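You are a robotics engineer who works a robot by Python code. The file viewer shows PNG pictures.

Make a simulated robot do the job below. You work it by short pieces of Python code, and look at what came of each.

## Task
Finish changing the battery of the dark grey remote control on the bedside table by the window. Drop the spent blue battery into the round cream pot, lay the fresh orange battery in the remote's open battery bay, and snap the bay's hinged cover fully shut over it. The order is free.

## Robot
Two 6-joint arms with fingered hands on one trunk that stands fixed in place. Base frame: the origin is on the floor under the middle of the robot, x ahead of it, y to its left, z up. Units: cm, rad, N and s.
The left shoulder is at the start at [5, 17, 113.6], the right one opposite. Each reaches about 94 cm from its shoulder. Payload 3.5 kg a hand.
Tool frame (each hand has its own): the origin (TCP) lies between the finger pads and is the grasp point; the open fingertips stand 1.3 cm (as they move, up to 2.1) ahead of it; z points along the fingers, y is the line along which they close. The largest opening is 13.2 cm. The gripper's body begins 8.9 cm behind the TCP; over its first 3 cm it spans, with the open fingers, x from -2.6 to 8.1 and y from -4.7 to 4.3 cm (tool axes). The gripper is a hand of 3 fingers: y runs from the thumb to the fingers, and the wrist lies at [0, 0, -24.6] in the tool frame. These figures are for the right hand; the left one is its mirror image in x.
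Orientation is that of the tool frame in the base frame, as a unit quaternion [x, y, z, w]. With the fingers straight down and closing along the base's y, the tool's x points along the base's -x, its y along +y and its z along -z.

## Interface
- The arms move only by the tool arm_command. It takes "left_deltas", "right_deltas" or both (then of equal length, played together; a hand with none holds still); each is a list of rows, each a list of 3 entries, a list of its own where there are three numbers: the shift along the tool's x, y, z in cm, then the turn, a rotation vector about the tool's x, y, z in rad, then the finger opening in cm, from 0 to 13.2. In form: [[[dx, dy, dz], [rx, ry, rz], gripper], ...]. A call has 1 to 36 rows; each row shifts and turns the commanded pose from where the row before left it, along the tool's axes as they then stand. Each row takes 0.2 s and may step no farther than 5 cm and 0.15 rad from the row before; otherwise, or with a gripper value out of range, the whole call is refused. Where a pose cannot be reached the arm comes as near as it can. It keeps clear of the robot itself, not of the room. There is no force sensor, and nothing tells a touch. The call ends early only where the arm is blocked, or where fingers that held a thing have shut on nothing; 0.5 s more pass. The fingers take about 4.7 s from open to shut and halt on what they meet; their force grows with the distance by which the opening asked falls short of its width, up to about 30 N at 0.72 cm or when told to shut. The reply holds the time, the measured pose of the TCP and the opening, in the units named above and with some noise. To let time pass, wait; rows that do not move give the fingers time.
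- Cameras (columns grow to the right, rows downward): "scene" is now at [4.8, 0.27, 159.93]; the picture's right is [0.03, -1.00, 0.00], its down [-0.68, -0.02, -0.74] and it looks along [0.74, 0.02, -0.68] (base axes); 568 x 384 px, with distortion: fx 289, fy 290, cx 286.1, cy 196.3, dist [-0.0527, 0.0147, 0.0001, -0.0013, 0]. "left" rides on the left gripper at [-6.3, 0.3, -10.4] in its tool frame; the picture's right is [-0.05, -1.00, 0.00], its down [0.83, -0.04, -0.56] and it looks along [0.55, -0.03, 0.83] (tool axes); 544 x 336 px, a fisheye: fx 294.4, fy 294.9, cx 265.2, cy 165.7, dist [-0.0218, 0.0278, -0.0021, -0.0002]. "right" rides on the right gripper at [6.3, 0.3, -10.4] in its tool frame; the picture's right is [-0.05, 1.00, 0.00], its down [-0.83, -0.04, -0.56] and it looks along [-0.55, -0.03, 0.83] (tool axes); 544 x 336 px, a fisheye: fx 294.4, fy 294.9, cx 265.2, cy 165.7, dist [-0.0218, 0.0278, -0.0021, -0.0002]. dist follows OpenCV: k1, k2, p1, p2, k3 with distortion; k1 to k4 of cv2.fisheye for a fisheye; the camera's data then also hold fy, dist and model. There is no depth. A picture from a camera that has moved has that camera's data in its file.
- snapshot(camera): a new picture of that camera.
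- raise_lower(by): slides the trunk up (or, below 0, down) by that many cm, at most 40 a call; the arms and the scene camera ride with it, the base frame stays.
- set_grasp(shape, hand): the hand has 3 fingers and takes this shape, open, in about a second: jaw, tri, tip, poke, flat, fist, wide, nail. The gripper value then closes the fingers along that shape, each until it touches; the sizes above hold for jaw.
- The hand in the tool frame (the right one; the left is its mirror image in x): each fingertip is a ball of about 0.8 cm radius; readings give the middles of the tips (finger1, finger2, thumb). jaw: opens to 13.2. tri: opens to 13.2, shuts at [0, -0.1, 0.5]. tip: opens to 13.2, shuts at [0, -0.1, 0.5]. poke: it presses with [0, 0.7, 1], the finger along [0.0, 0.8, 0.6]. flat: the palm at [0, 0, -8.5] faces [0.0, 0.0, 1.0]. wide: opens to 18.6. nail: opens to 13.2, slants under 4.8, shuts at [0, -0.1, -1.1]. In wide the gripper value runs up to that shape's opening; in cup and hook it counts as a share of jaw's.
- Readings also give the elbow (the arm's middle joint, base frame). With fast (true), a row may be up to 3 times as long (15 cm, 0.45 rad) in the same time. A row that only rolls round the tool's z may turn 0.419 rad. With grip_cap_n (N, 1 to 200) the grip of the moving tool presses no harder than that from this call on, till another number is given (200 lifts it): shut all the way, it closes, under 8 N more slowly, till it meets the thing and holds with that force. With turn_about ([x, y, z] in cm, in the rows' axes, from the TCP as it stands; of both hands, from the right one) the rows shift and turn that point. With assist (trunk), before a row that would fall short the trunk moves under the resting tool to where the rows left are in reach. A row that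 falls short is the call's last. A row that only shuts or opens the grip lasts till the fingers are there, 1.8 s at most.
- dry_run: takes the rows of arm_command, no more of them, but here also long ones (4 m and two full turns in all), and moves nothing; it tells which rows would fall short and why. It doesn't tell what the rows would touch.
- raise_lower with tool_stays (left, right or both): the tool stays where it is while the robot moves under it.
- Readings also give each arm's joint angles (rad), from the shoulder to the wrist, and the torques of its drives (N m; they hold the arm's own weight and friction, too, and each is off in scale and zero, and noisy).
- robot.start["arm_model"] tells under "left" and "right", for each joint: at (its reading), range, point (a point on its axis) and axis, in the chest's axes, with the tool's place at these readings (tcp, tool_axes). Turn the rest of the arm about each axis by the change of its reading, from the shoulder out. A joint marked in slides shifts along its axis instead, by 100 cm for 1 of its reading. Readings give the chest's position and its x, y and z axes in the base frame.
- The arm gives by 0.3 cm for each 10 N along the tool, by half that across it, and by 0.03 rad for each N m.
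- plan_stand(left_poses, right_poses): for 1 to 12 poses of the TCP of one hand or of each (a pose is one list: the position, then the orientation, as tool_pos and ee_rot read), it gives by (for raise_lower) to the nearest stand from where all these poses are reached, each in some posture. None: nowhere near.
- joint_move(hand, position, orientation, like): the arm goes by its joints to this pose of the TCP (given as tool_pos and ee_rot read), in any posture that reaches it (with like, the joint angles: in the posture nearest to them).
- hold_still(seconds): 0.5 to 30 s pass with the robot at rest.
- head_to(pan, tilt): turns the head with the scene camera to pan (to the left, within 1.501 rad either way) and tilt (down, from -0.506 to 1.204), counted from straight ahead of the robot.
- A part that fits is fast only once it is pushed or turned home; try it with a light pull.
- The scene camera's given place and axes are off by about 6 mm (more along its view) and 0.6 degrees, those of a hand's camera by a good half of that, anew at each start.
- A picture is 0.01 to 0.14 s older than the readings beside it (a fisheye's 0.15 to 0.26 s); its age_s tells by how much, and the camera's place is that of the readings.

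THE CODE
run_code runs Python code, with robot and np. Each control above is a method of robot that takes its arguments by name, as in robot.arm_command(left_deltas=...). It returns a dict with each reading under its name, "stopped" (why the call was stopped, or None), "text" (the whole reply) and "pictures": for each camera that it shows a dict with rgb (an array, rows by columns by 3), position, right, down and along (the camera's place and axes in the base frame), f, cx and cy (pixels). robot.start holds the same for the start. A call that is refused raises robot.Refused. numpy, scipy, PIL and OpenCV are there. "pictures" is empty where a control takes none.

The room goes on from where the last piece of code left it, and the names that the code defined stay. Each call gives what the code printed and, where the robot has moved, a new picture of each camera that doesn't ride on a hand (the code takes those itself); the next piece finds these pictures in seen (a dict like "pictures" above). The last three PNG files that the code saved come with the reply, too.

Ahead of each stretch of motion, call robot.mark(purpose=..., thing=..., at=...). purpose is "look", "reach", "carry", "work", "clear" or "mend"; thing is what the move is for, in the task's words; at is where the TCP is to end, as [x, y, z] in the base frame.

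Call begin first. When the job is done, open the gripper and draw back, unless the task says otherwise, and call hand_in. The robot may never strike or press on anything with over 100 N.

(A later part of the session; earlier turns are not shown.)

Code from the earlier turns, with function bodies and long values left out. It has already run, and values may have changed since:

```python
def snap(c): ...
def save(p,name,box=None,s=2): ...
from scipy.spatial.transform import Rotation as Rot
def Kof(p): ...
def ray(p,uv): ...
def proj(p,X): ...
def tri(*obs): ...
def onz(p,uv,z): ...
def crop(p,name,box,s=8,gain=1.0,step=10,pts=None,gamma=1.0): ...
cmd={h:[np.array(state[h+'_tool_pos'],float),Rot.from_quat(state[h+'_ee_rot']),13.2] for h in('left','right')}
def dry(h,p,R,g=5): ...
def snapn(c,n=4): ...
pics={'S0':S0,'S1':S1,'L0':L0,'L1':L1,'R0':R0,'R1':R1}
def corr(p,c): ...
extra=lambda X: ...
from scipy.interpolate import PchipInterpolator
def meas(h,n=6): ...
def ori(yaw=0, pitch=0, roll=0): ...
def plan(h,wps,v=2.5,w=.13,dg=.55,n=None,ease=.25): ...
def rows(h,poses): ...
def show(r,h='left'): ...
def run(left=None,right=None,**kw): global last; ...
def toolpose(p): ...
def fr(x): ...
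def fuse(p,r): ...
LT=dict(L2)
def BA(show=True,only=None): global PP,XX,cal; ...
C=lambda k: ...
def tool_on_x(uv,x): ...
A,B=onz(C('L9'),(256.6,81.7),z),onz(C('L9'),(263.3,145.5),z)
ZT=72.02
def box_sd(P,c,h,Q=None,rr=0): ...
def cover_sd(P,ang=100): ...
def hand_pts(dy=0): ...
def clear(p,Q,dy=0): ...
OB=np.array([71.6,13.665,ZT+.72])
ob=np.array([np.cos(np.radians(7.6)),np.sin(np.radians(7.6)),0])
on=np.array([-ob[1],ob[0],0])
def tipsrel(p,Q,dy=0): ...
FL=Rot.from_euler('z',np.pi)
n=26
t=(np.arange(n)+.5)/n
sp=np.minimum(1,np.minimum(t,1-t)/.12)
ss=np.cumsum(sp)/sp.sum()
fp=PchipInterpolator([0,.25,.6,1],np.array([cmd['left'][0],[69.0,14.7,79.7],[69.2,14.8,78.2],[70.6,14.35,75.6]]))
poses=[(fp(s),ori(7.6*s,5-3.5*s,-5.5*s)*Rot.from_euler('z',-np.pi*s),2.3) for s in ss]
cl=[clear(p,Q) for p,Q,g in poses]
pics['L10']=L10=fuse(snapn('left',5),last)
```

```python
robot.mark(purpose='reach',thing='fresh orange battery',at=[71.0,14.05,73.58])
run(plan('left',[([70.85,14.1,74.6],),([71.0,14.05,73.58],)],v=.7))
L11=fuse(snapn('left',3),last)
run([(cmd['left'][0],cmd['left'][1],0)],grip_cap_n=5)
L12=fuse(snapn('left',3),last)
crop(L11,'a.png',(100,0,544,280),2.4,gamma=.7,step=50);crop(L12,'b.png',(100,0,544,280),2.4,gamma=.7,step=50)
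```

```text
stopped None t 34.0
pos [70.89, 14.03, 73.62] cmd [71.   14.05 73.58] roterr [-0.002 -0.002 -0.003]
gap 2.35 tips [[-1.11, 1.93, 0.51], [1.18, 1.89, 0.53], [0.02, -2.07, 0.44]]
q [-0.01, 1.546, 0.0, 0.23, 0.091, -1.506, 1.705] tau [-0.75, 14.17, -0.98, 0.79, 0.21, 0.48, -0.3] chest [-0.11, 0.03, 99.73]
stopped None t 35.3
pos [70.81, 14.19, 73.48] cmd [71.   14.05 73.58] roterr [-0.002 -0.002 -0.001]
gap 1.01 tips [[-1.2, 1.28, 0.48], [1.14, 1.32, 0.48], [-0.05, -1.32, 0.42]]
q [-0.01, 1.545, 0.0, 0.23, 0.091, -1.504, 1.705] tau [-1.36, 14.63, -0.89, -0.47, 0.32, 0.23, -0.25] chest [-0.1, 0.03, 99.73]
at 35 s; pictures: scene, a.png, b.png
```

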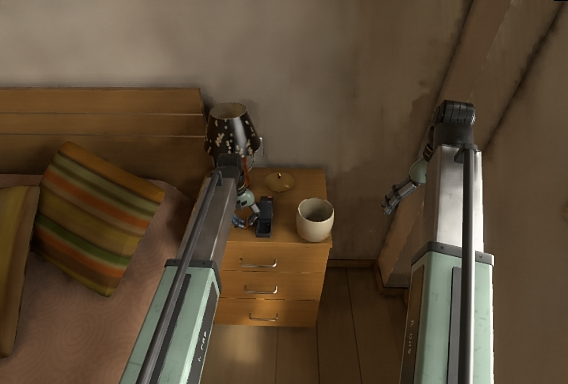

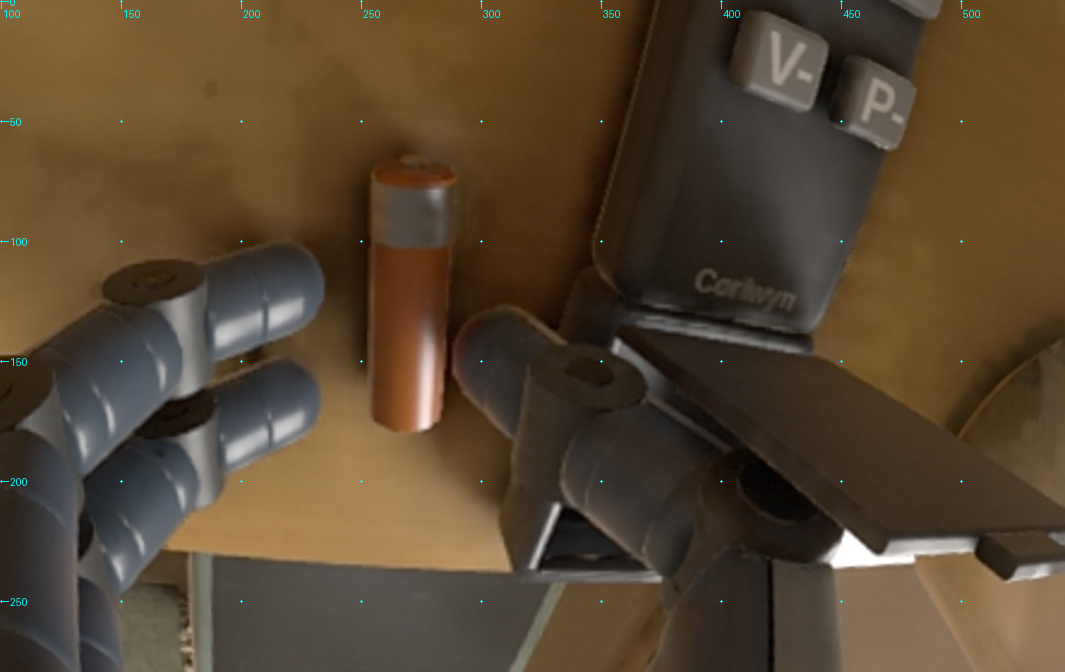

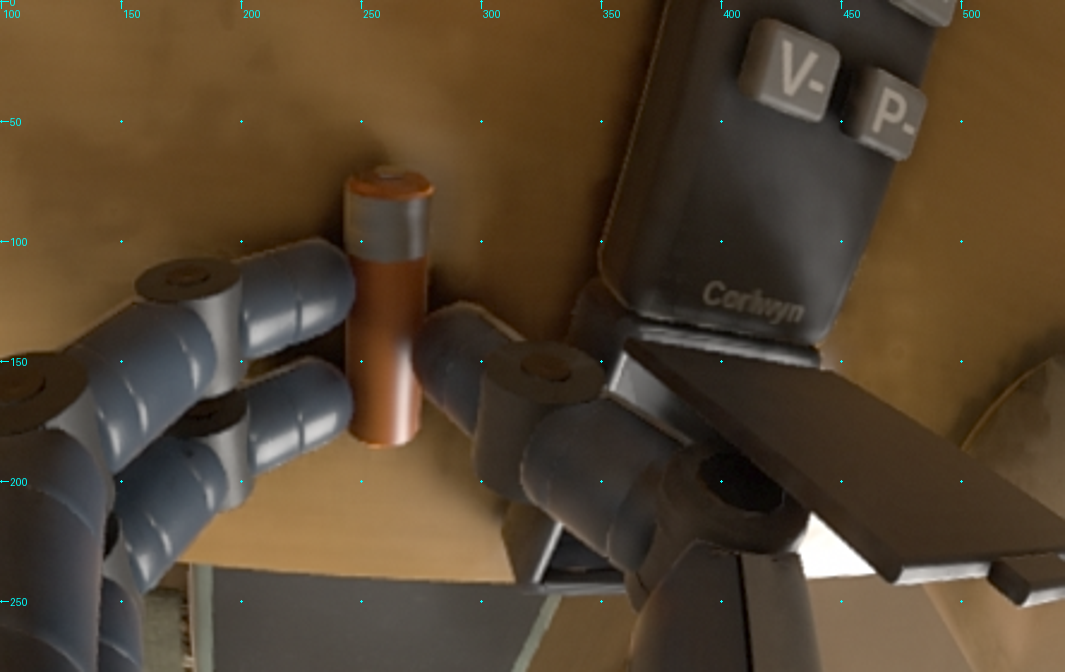

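```python
robot.mark(purpose='carry',thing='fresh orange battery',at=[68.5,8.0,76.3])
QP=ori(0,1.5,0)*FL
poses=plan('left',[([70.85,14.15,74.8],),([69.0,13.3,76.8],ori(4,1.5,-3)*FL),([68.4,11,77.2],ori(1,1.5,-1)*FL),([68.5,8.0,76.3],QP)],v=1.1,ease=.25)
print([float(clear(p,Q,-.4)['cover']) for p,Q,g in poses],[round(float(cover_sd((p+Q.apply([-3.1,0,.7]))[None])[0]),2) for p,Q,g in poses])
run(poses)
pics['L13']=L13=fuse(snapn('left',5),last);R13=snapn('right');S13=snapn('scene')
crop(L13,'a.png',(130,0,400,260),4,gamma=.6,step=20,pts=proj(C('L13'),[XX[k] for k in('nrt','nlt','bnr','bnl','ctl','ctr','tabl','tabr','minus')]))
crop(R13,'b.png',(464,90,544,190),9,gamma=.7);crop(S13,'c.png',(235,190,295,245),12,gamma=.7)
```

```text
[0.28, 0.44, 0.79, 1.65, 2.53, 2.86, 3.01, 2.45, 2.12, 2.01, 1.92, 1.89] [4.43, 4.35, 4.2, 3.7, 3.17, 2.51, 1.56, 1.03, 0.98, 0.89, 0.81, 0.77]
stopped None t 38.1
pos [68.36, 8.1, 76.15] cmd [68.5  8.  76.3] roterr [-0.002  0.002  0.002]
gap 0.9 tips [[-1.2, 1.28, 0.48], [1.14, 1.32, 0.48], [-0.05, -1.32, 0.42]]
q [-0.141, 1.588, 0.0, 0.215, -0.002, -1.564, 1.712] tau [-1.37, 15.4, -0.88, 1.11, 0.18, 0.27, -0.21] chest [-0.09, 0.02, 99.73]
at 38 s; pictures: scene, a.png, b.png, c.png
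```

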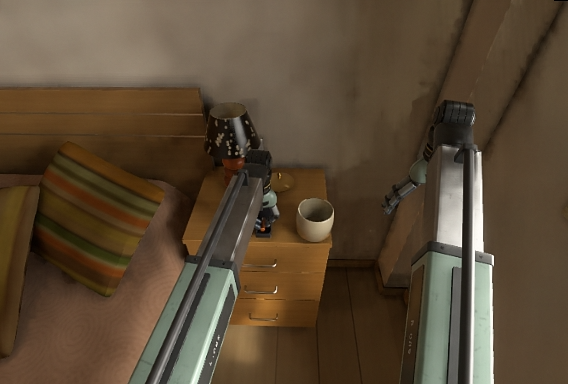

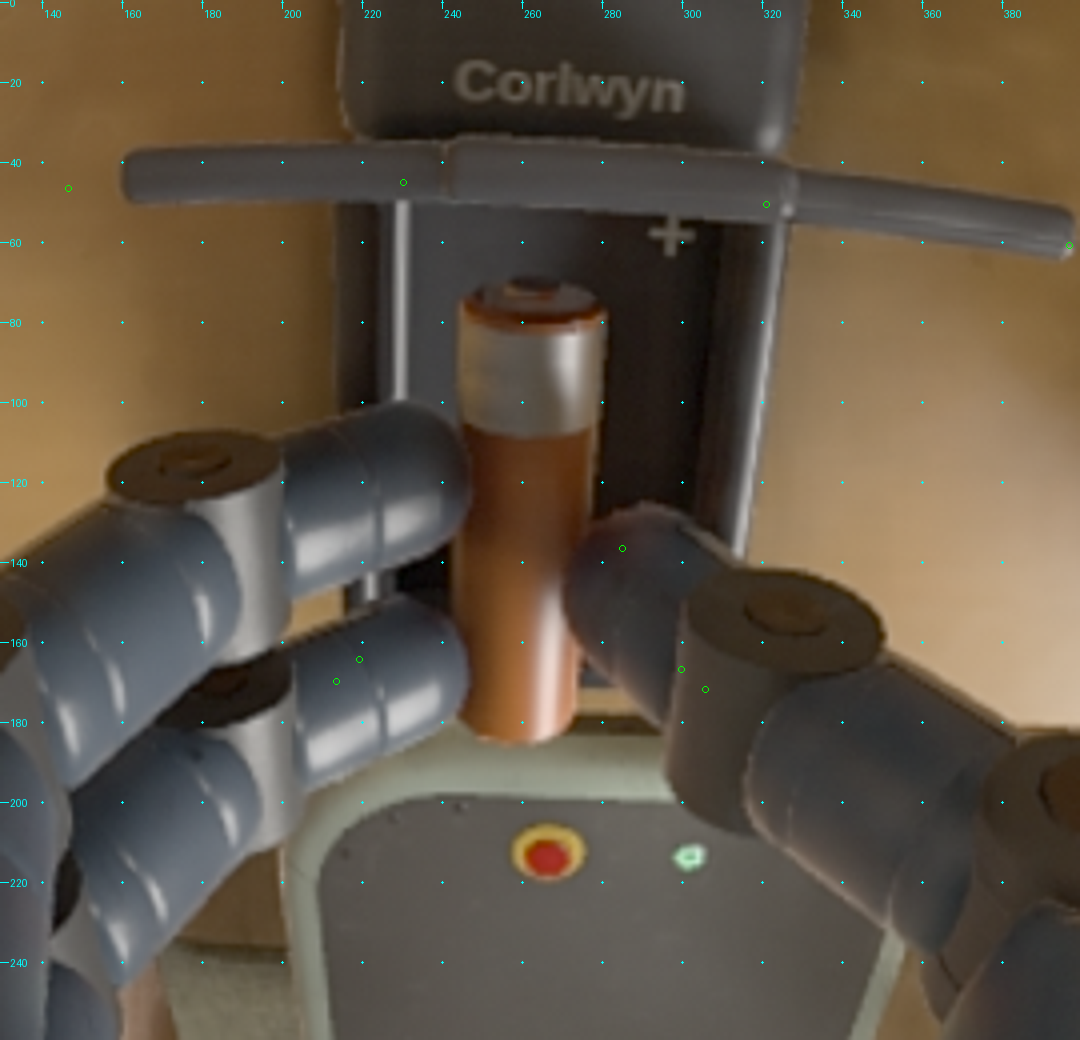

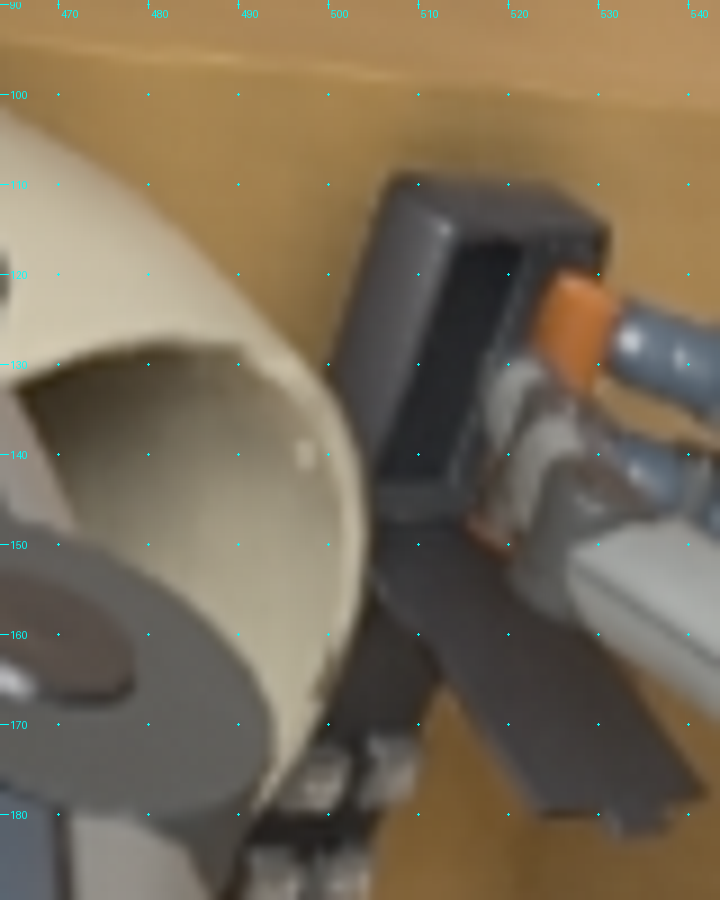

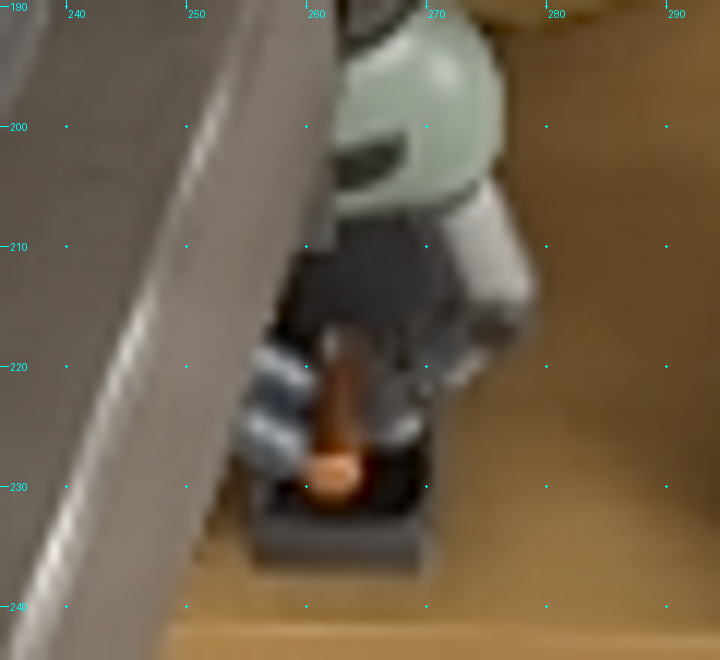

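```python
LC=corr(LT,cal['L'])
for zt in(.6,.75,.9):
    print(zt,'nub',onz(LC,(262.7,71.3),zt),'sh',onz(LC,(262.6,77.5),zt),'end',onz(LC,(258,177),zt),'dia',np.linalg.norm(onz(LC,(243.3,108),zt)-onz(LC,(279,110),zt)))
tp,Q=toolpose(L13);print(tp)
c13=C('L13')
print('plus',onz(c13,(297.3,57.7),72.43),XX['plus'])
print('edges',onz(c13,(213,100),73.9),onz(c13,(323.5,100),73.9),onz(c13,(285,171.5),74.0))
print('cover',onz(c13,(160,44),80.85),onz(c13,(398.5,58),80.85))
for zb in(75.45,):
    print(onz(c13,(262.7,71.3),zb),onz(c13,(258,177),zb))
print(tri((c13,(258,177)),(C('R2'),(528.5,121.5)),(C('S1'),(262.3,229))))
```

```text
0.6 nub [-3.16  0.02  0.6 ] sh [-2.91  0.01  0.6 ] end [1.71 0.01 0.6 ] dia 1.4203168660548955
0.75 nub [-3.11  0.02  0.75] sh [-2.86  0.01  0.75] end [1.82 0.01 0.75] dia 1.4301398533010679
0.9 nub [-3.07  0.02  0.9 ] sh [-2.82  0.01  0.9 ] end [1.93 0.01 0.9 ] dia 1.450137924474772
[68.398576    8.09195477 76.15678037]
plus [71.54  6.46 72.43] [71.46392419  6.72538248 72.43180562]
edges [69.71 10.29 73.9 ] [69.97  5.26 73.9 ] [66.05  6.71 74.  ]
cover [73.44 10.21 80.85] [73.45  5.44 80.85]
[71.52  8.12 75.45] [66.66  8.1  75.45]
(array([66.5 ,  8.13, 75.34]), [0.08, 0.11, 0.07])
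at 38 s; pictures: none, as the robot has not moved
```

```python
robot.mark(purpose='carry',thing='fresh orange battery',at=[68.66,7.77,75.28])
run(plan('left',[([68.66,7.77,75.28],)],v=.45))
L14=fuse(snapn('left',3),last)
c14=corr(L14,cal['L'])
crop(L14,'a.png',(130,0,400,260),4,gamma=.6,step=20,pts=proj(c14,[XX[k] for k in('nrt','nlt','bnr','bnl','plus')]))
crop(snapn('right'),'b.png',(464,90,544,190),9,gamma=.7);crop(snapn('scene'),'c.png',(235,190,295,245),12,gamma=.7)
```

```text
stopped None t 39.3
pos [68.57, 7.69, 75.12] cmd [68.66  7.77 75.28] roterr [-0.002  0.002  0.002]
gap 0.91 tips [[-1.2, 1.28, 0.48], [1.14, 1.32, 0.48], [-0.05, -1.32, 0.42]]
q [-0.143, 1.573, 0.0, 0.216, -0.002, -1.548, 1.716] tau [-0.93, 15.39, -0.99, 0.2, 0.14, 0.2, -0.25] chest [-0.09, 0.02, 99.73]
at 39 s; pictures: scene, a.png, b.png, c.png
```

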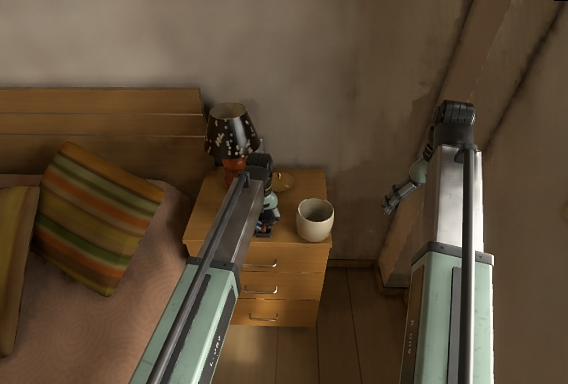

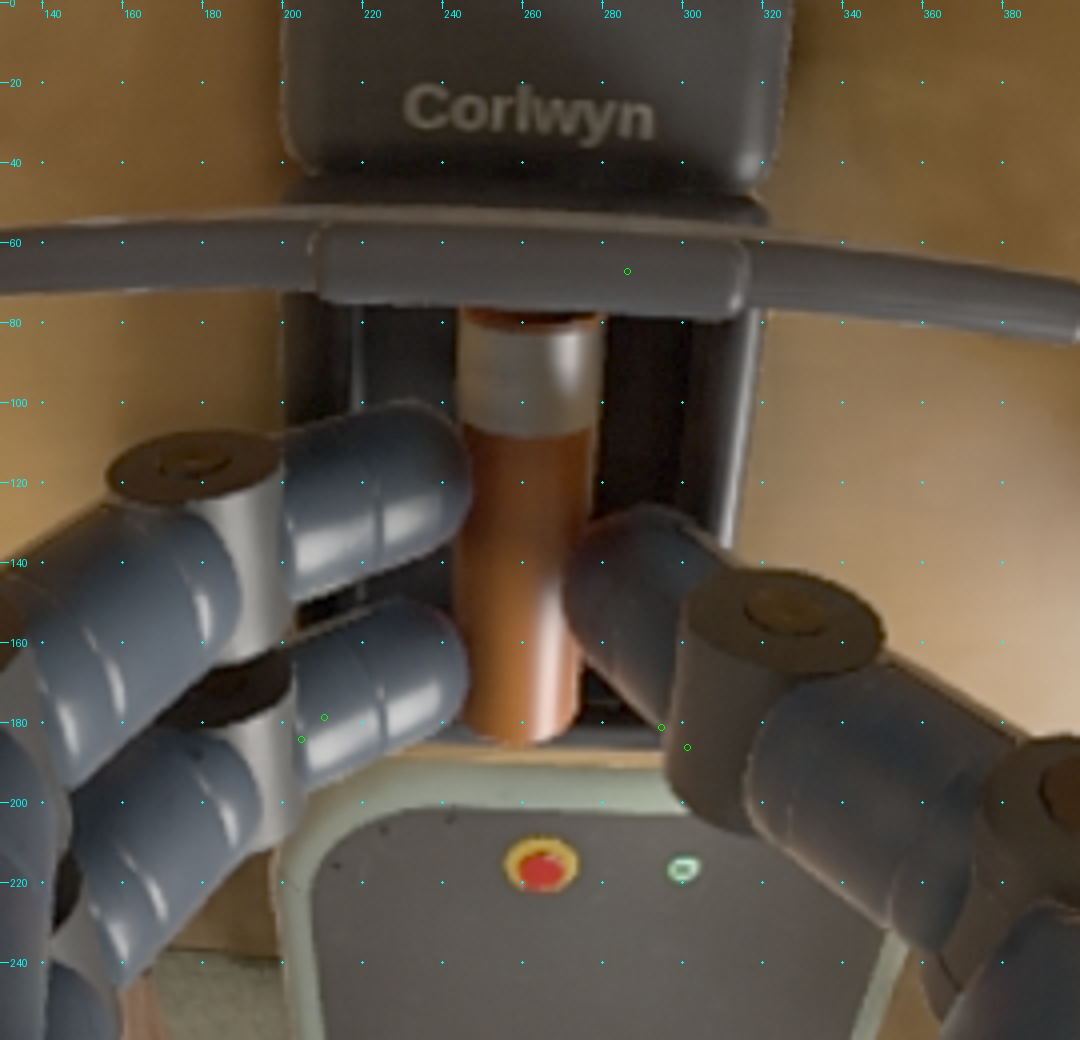

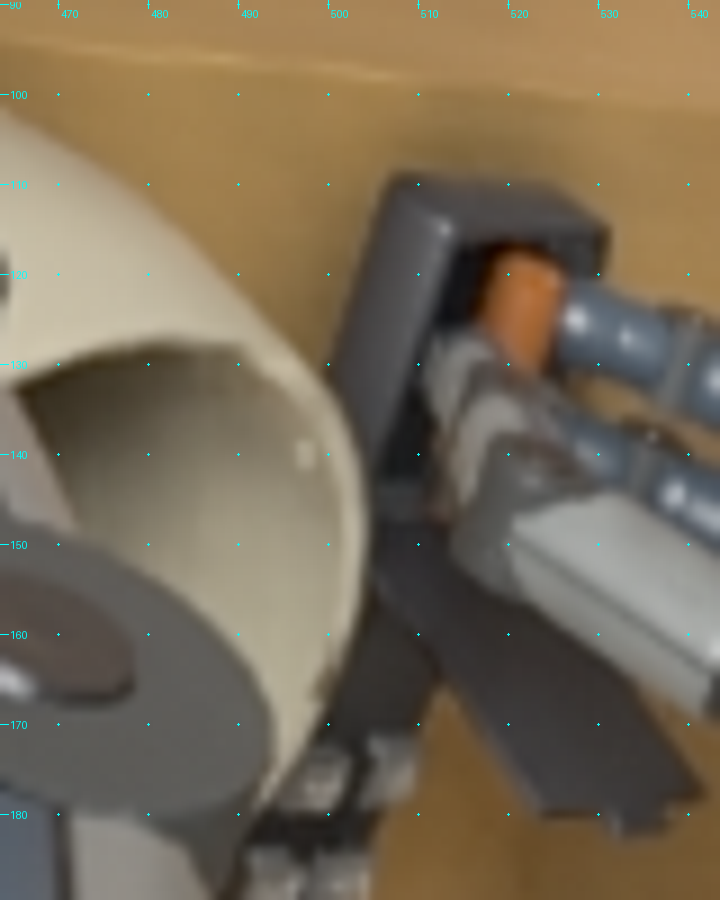

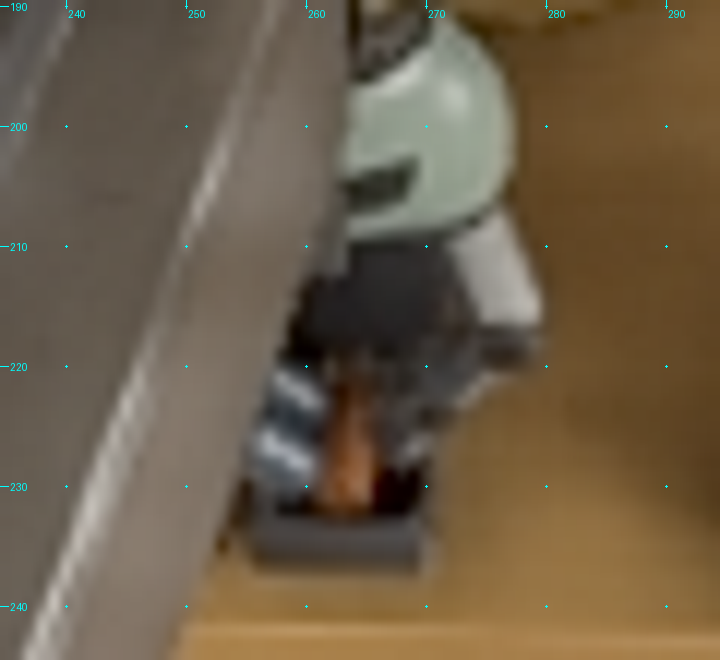

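```python
robot.mark(purpose='clear',thing='fresh orange battery',at=[68.8,7.8,79.5])
p,Q,_=cmd['left']
run([(p,Q,1.8)]+[(p+[0,0,dz],Q,1.8) for dz in(.2,.7,1.6)]+[(p+[.05,0,2.8],Q,1.8),(p+[.1,0,3.8],Q,1.8),(np.array([68.8,7.8,79.5]),Q,1.8)])
pics['L15']=L15=fuse(snapn('left',4),last)
crop(L15,'a.png',(130,0,400,220),4,gamma=.6,step=20,pts=proj(C('L15'),[XX[k] for k in('nrt','nlt','bnr','bnl','plus')]))
crop(snapn('right'),'b.png',(464,90,544,190),9,gamma=.7);crop(snapn('scene'),'c.png',(235,190,295,245),12,gamma=.7)
```

```text
stopped None t 41.8
pos [68.66, 7.8, 79.58] cmd [68.8  7.8 79.5] roterr [-0.002  0.002  0.002]
gap 1.9 tips [[-1.15, 1.69, 0.5], [1.2, 1.71, 0.54], [0.0, -1.83, 0.39]]
q [-0.143, 1.639, 0.0, 0.218, 0.0, -1.614, 1.716] tau [-1.3, 15.83, -0.94, 1.63, 0.13, 0.11, -0.19] chest [-0.09, 0.02, 99.73]
at 42 s; pictures: scene, a.png, b.png, c.png
```

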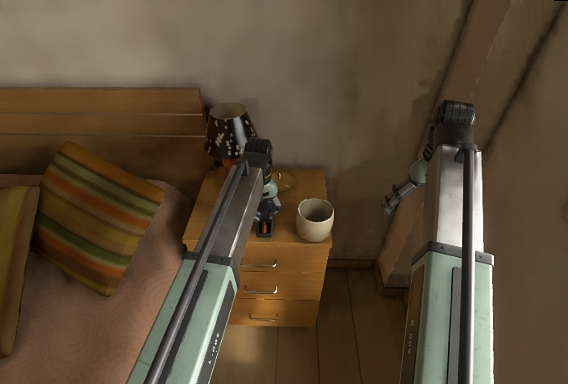

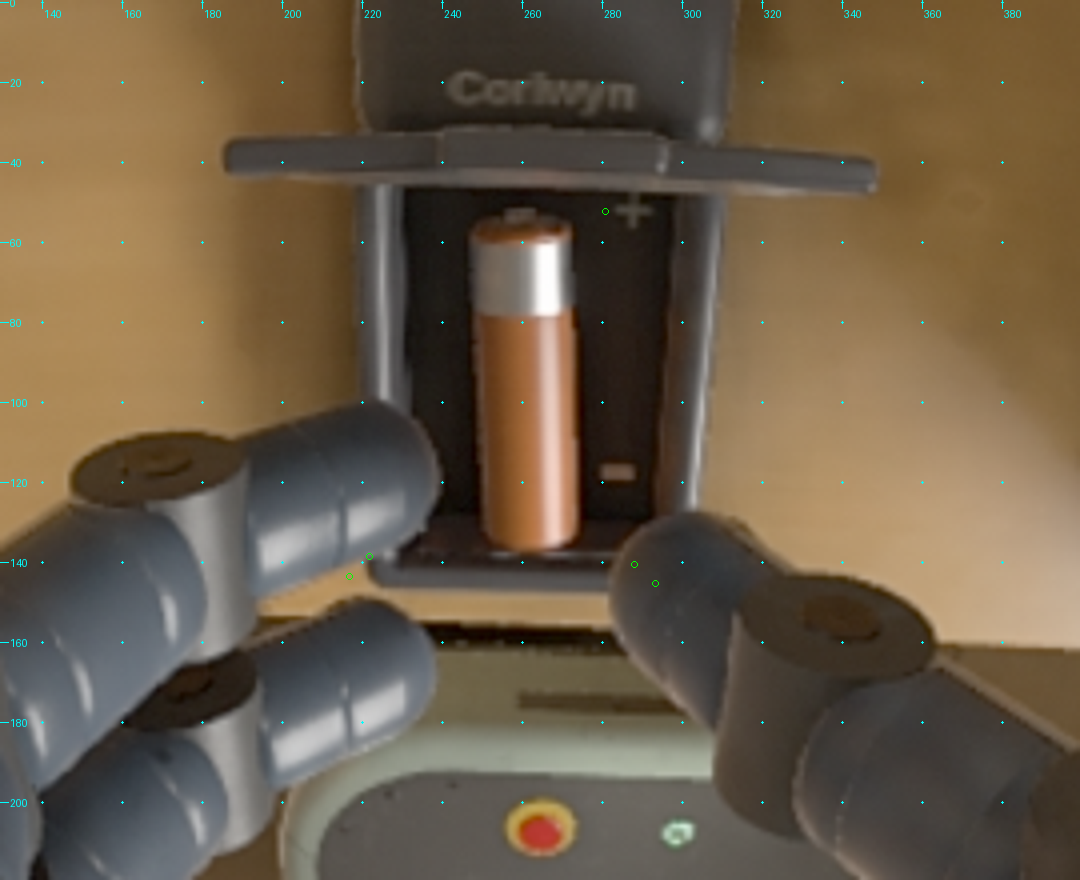

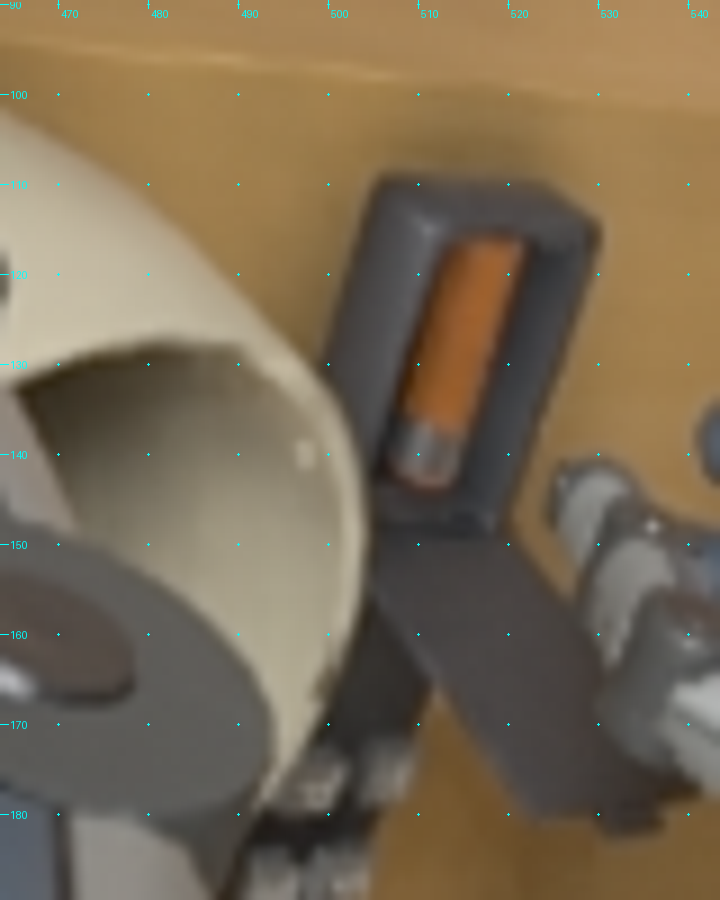

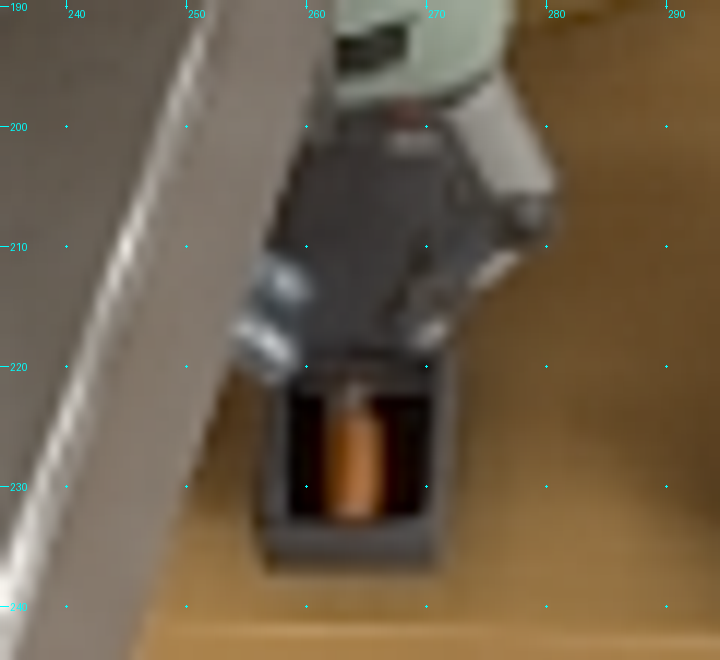

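```python
c15=C('L15');print(onz(c15,(218.5,80),73.9),onz(c15,(308.5,84),73.9),onz(c15,(185.5,38.5),80.85),onz(c15,(349,43.5),80.85))
Hh=np.array([72.3,74.35]);YC=7.25
Pts,Rad=hand_pts(-.9)
def push_pose(a,rho,pitch,gap=0):
    Q=ori(0,pitch,0)*FL;ar=np.radians(a);d=np.array([-np.cos(ar),np.sin(ar)]);nn=np.array([np.sin(ar),np.cos(ar)])
    for o in np.arange(.5,4,.02):
        f=Hh+rho*d+o*nn;p=np.array([f[0],0,f[1]])-Q.apply([1.2,0,.5]);p[1]=YC
        W=Q.apply(Pts)+p+[0,.3,-.08]
        sd=np.minimum(cover_sd(W,a),cover_sd(W-.6*np.array([d[0],0,d[1]]),a))
        if (sd-Rad).min()>=gap: return p,Q,o
for a in(100,90,75,60,45,30,15,8,0):
    p,Q,o=push_pose(a,5.5,3+6*a/100);print(a,p.round(2),round(o,2))
p0,Q0,_=push_pose(100,5.5,9,.6);print(p0)
poses=plan('left',[([69.9,7.6,83.0],ori(0,4,0)*FL,.6),([73.3,7.4,84.0],ori(0,8,0)*FL,0),([76.2,YC,82.8],ori(0,9.5,0)*FL,0),(p0,Q0,0)],v=1.5,ease=.2)
print([round(float((np.minimum(cover_sd(Q.apply(Pts)+p),cover_sd(Q.apply(Pts)+p-[.1,0,.65]))-Rad).min()),2) for p,Q,g in poses])
print(robot.dry_run(left_deltas=rows('left',poses))['text'])
```

```text
[70.   10.21 73.9 ] [70.01  5.13 73.9 ] [73.38 10.28 80.85] [73.49  5.22 80.85]
100 [75.96  7.25 80.17] 1.62
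90 [74.67  7.25 80.52] 1.26
75 [72.93  7.25 80.56] 0.96
60 [71.5   7.25 80.22] 0.94
45 [70.22  7.25 79.52] 0.94
30 [69.16  7.25 78.51] 0.94
15 [68.39  7.25 77.26] 0.94
8 [68.15  7.25 76.62] 0.94
0 [67.97  7.25 75.85] 0.94
[76.58773928  7.25       80.05556329]
[2.2, 2.23, 1.94, 1.56, 1.23, 1.28, 0.75, 0.78, 0.78, 0.66, 0.61]
every row is in reach
left fingertips at the last pose, as now bent (base frame): [[77.7, 9.0, 79.6], [75.4, 9.0, 79.3], [76.5, 5.5, 79.6]]
at 42 s; pictures: scene
```

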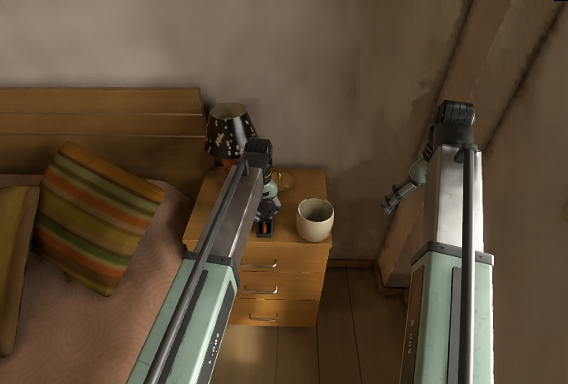

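```python
robot.mark(purpose='reach',thing="battery bay's hinged cover",at=p0.round(1).tolist())
poses=plan('left',[([69.9,7.6,83.1],ori(0,4,0)*FL,.6),([73.3,7.4,84.3],ori(0,8,0)*FL,0),([76.4,YC,83.1],ori(0,10,0)*FL,0),(p0,Q0,0)],v=1.4,ease=.2)
run(poses,grip_cap_n=200)
robot.mark(purpose='work',thing="battery bay's hinged cover",at=[70.2,YC,79.5])
run([push_pose(a,5.5,3+6*a/100)[:2]+(0,) for a in(100,95,89,82,74,66,58,52,47,45)])
L16=fuse(snapn('left',3),last)
crop(L16,'a.png',(130,0,400,260),3,gamma=.6,step=20)
crop(snapn('right'),'b.png',(464,90,544,190),7,gamma=.7);crop(snapn('scene'),'c.png',(235,190,295,245),10,gamma=.7)
```

```text
stopped None t 44.8
pos [76.47, 7.29, 80.0] cmd [76.59  7.25 80.06] roterr [ 0.004 -0.003  0.   ]
gap 0.02 tips [[-1.15, 0.37, 0.36], [1.23, 0.38, 0.37], [-0.04, -0.57, 0.17]]
q [-0.145, 1.637, 0.0, 0.264, -0.026, -1.478, 1.716] tau [-1.11, 16.45, -0.92, 2.0, 0.09, 0.38, -0.25] chest [-0.08, 0.02, 99.73]
stopped None t 47.1
pos [70.05, 7.22, 79.39] cmd [70.22  7.25 79.52] roterr [ 0.002 -0.001  0.   ]
gap 0.02 tips [[-1.15, 0.37, 0.36], [1.23, 0.38, 0.37], [-0.04, -0.57, 0.17]]
q [-0.155, 1.637, 0.0, 0.215, -0.017, -1.538, 1.726] tau [-1.34, 15.18, -0.96, 1.82, 0.07, 0.31, -0.2] chest [-0.09, 0.02, 99.73]
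at 47 s; pictures: scene, a.png, b.png, c.png
```

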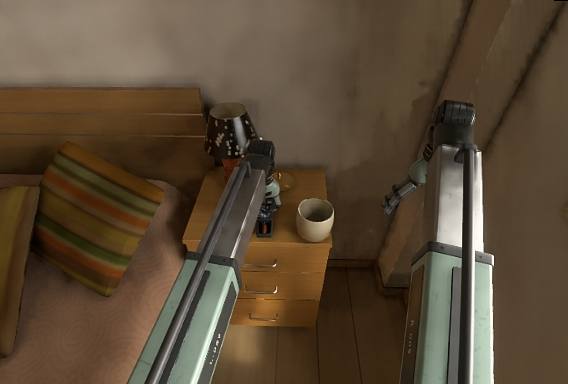

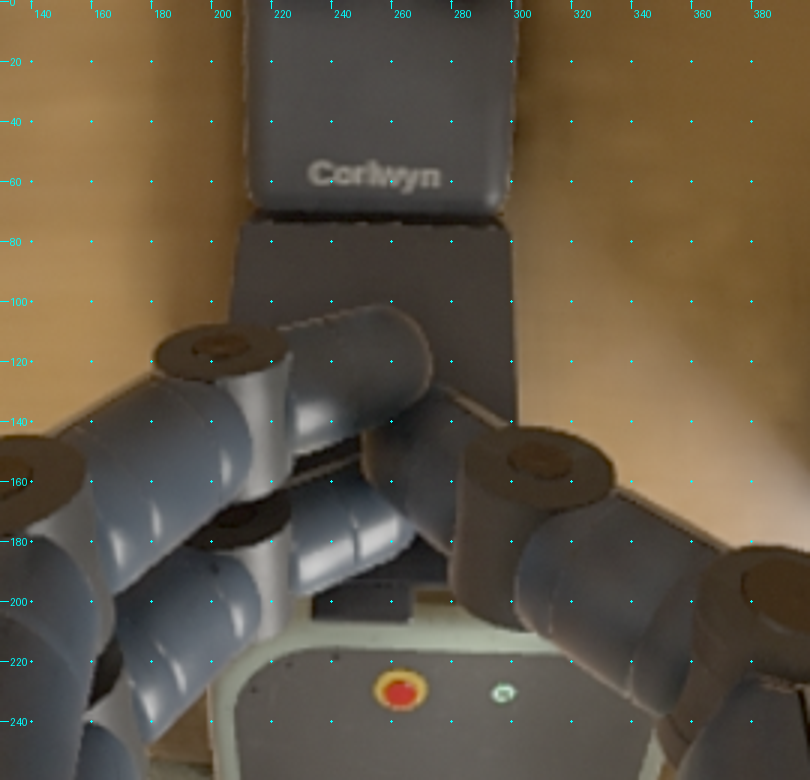

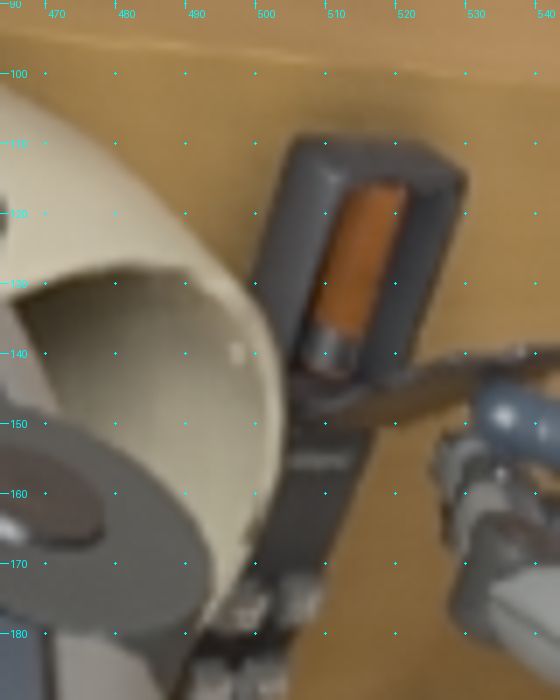

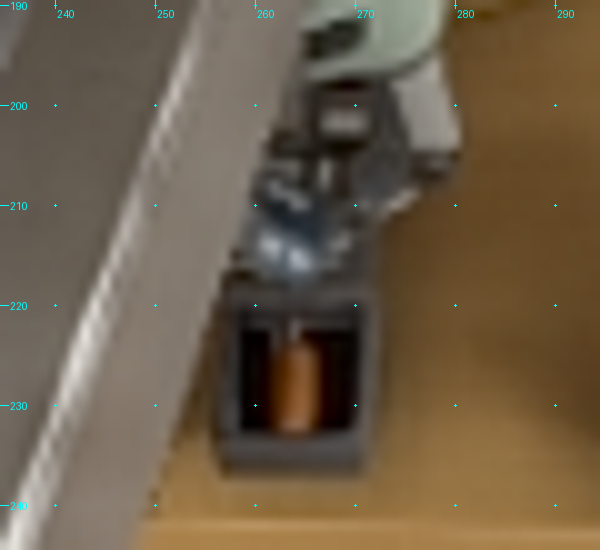

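```python
robot.mark(purpose='work',thing="battery bay's hinged cover",at=[67.97,YC,75.35])
ps=[push_pose(a,5.45,3+6*a/100)[:2]+(0,) for a in(42,36,29,22,16,11,7,3,0)]
p,Q,_=ps[-1]
ps+=[(p+[0,0,dz],Q,0) for dz in(-.2,-.37,-.5)]
run(ps)
L17=fuse(snapn('left',3),last);R17=snapn('right');S17=snapn('scene')
crop(L17,'a.png',(130,0,400,260),3,gamma=.6,step=20)
crop(R17,'b.png',(484,95,544,165),12,gamma=.7);crop(S17,'c.png',(245,210,285,245),18,gamma=.7)
```

```text
stopped None t 50.0
pos [67.78, 7.34, 75.47] cmd [68.02  7.25 75.35] roterr [ 0.004 -0.004  0.   ]
gap 0.02 tips [[-1.25, 0.09, 0.31], [1.21, 0.14, 0.18], [0.02, 0.04, 0.15]]
q [-0.157, 1.578, 0.0, 0.202, -0.012, -1.524, 1.728] tau [-2.09, 11.21, -0.94, 1.08, 0.52, 0.32, -0.2] chest [-0.12, 0.03, 99.73]
at 50 s; pictures: scene, a.png, b.png, c.png
```

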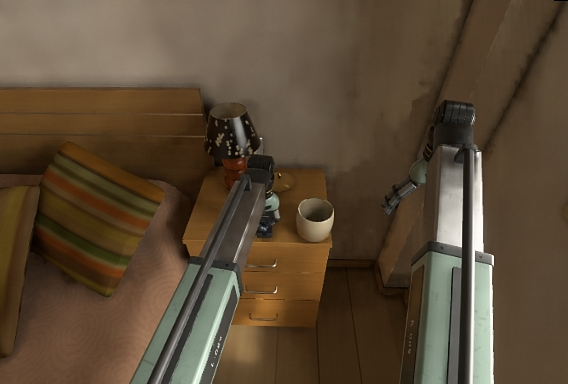

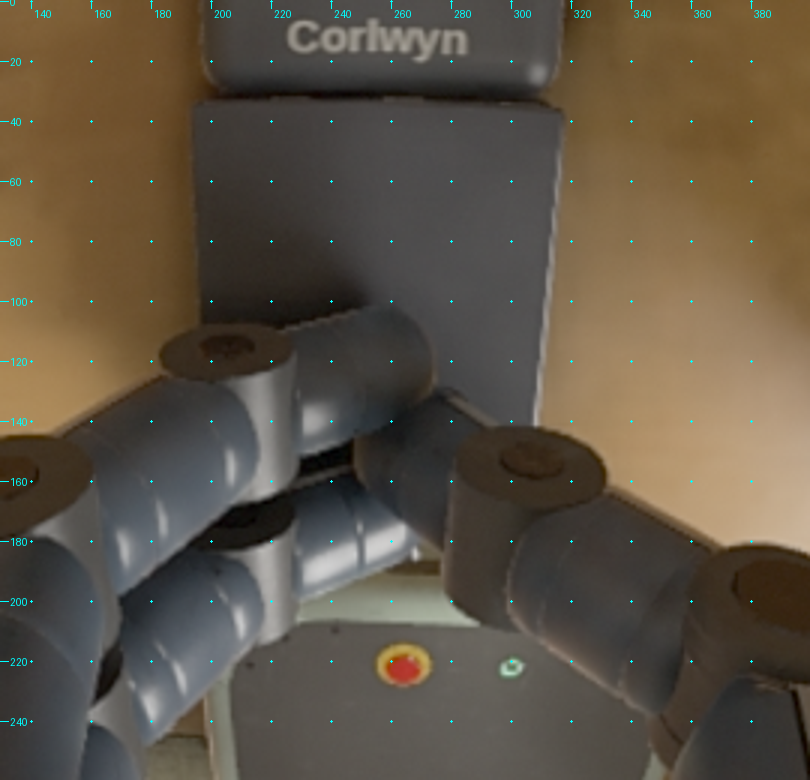

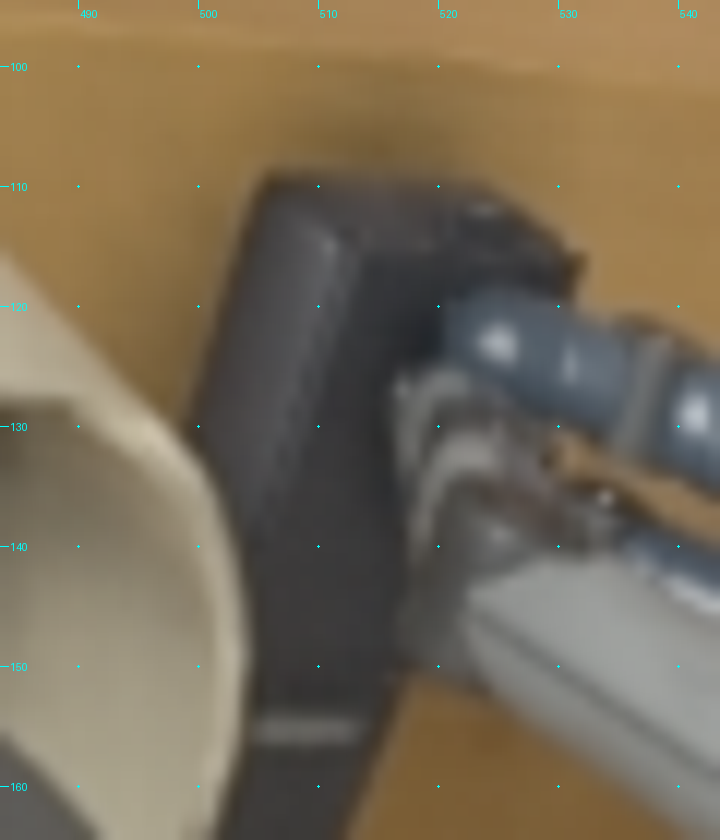

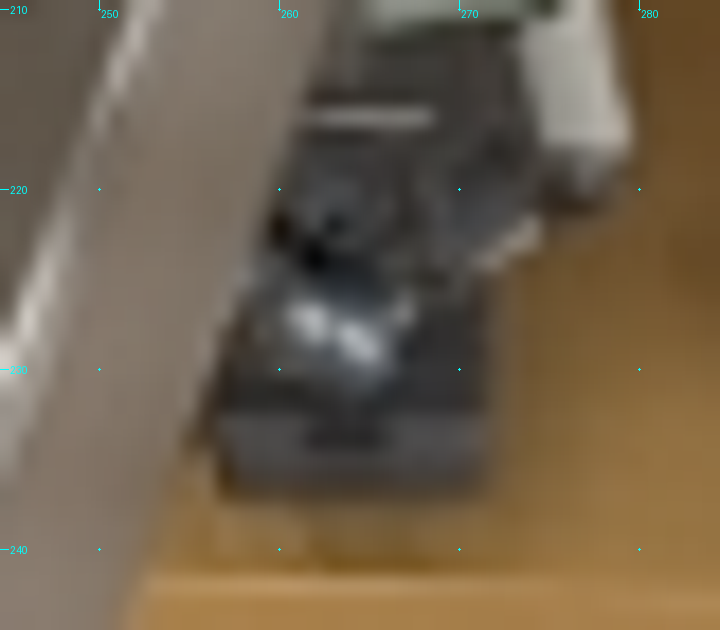

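```python
robot.mark(purpose='work',thing="battery bay's hinged cover",at=[68.05,YC,74.8])
p,Q,_=cmd['left']
run([(p+[dx,0,dz],Q,0) for dx,dz in((.03,-.2),(.06,-.4),(.08,-.55))])
L18=fuse(snapn('left',3),last);R18=snapn('right');S18=snapn('scene')
crop(L18,'a.png',(130,0,400,260),3,gamma=.6,step=20)
crop(R18,'b.png',(484,95,544,165),12,gamma=.7);crop(S18,'c.png',(245,210,285,245),18,gamma=.7)
```

```text
stopped None t 50.8
pos [67.92, 7.38, 75.62] cmd [68.1   7.25 74.8 ] roterr [ 0.004 -0.004  0.   ]
gap 0.02 tips [[-1.2, 0.0, 0.28], [1.18, -0.02, 0.18], [0.05, 0.09, 0.08]]
q [-0.155, 1.574, 0.0, 0.204, -0.012, -1.52, 1.728] tau [-2.75, 4.67, -0.94, 1.84, 0.86, 0.53, -0.21] chest [-0.07, -0.05, 99.78]
at 51 s; pictures: scene, a.png, b.png, c.png
```

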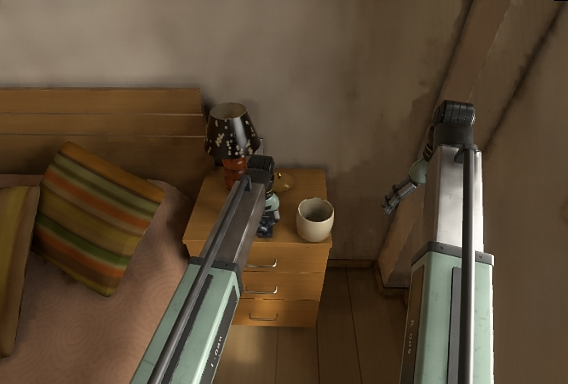

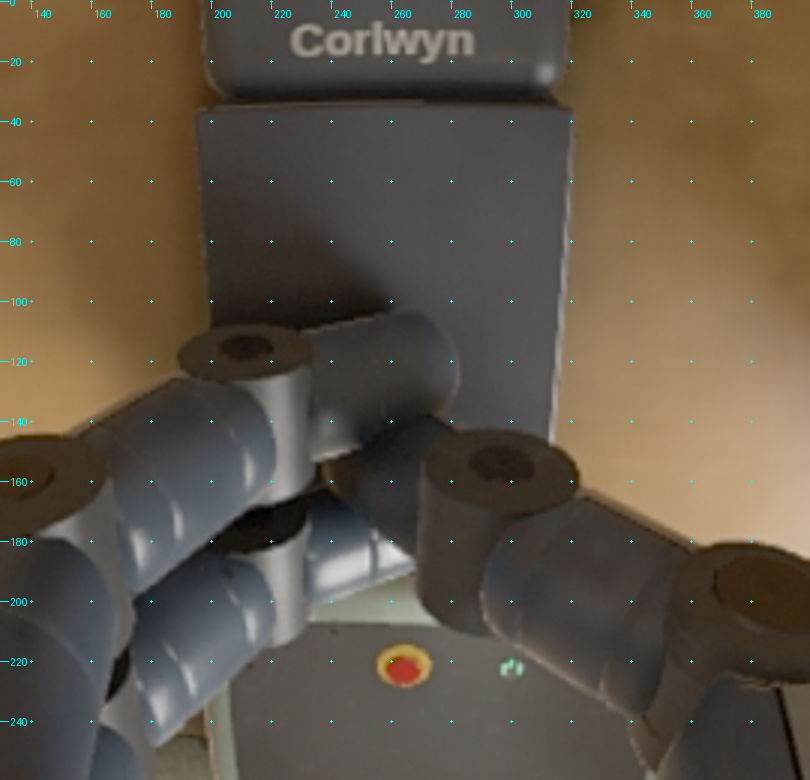

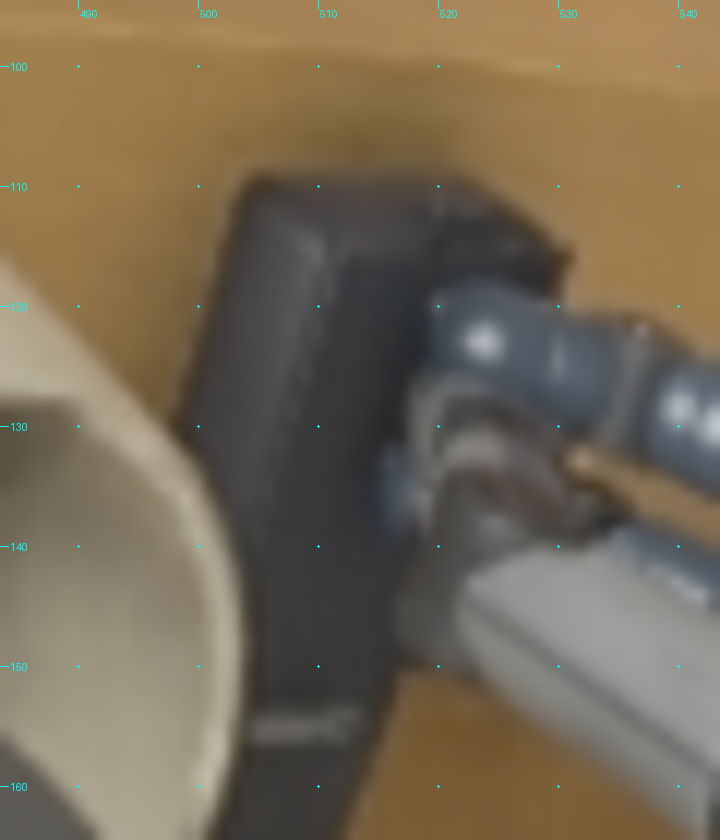

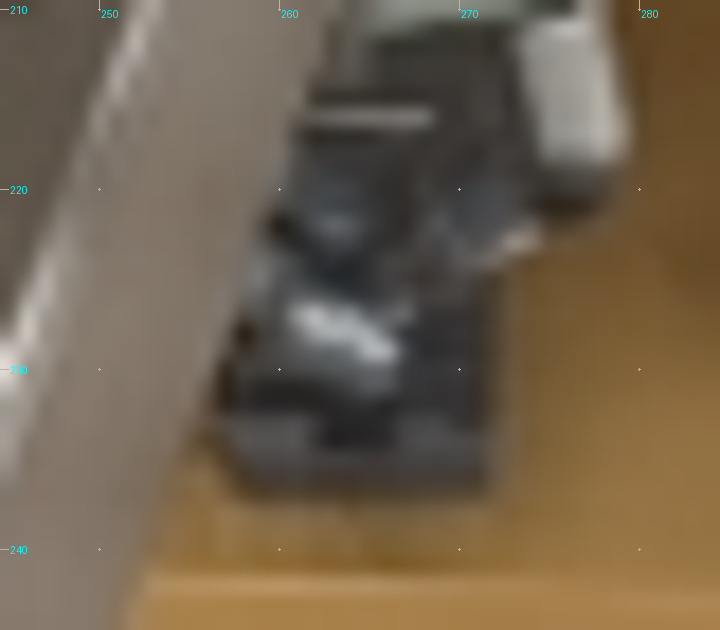

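```python
robot.mark(purpose='clear',thing="battery bay's hinged cover",at=[67,20.5,79.5])
run(plan('left',[([68.05,7.3,77.3],None,0),([67.7,12,79.2],None,1.5),([67,20.5,79.5],ori(0,3,0)*FL,4)],v=1.7,ease=.25))
pics['L19']=L19=fuse(snapn('left',5),last);R19=snapn('right');S19=snapn('scene')
uv=proj(C('L19'),[69,8,74])[0];print(uv)
u,v=int(uv[0]),int(uv[1])
crop(L19,'a.png',(u-80,max(0,v-85),u+60,v+75),7,gamma=.6,step=10)
crop(R19,'b.png',(484,95,544,165),12,gamma=.7);crop(S19,'c.png',(245,190,285,245),16,gamma=.7)
```

```text
stopped None t 53.8
pos [66.93, 20.53, 79.39] cmd [67.  20.5 79.5] roterr [ 0.002 -0.004  0.002]
gap 3.99 tips [[-1.27, 2.82, 0.52], [1.23, 2.74, 0.51], [0.03, -2.87, 0.4]]
q [0.058, 1.641, 0.0, 0.187, 0.002, -1.585, 1.515] tau [-0.83, 15.19, -0.87, 2.37, 0.1, 0.19, -0.27] chest [0.02, 0.08, 99.66]
[456.10732958  95.6156261 ]
at 54 s; pictures: scene, a.png, b.png, c.png
```

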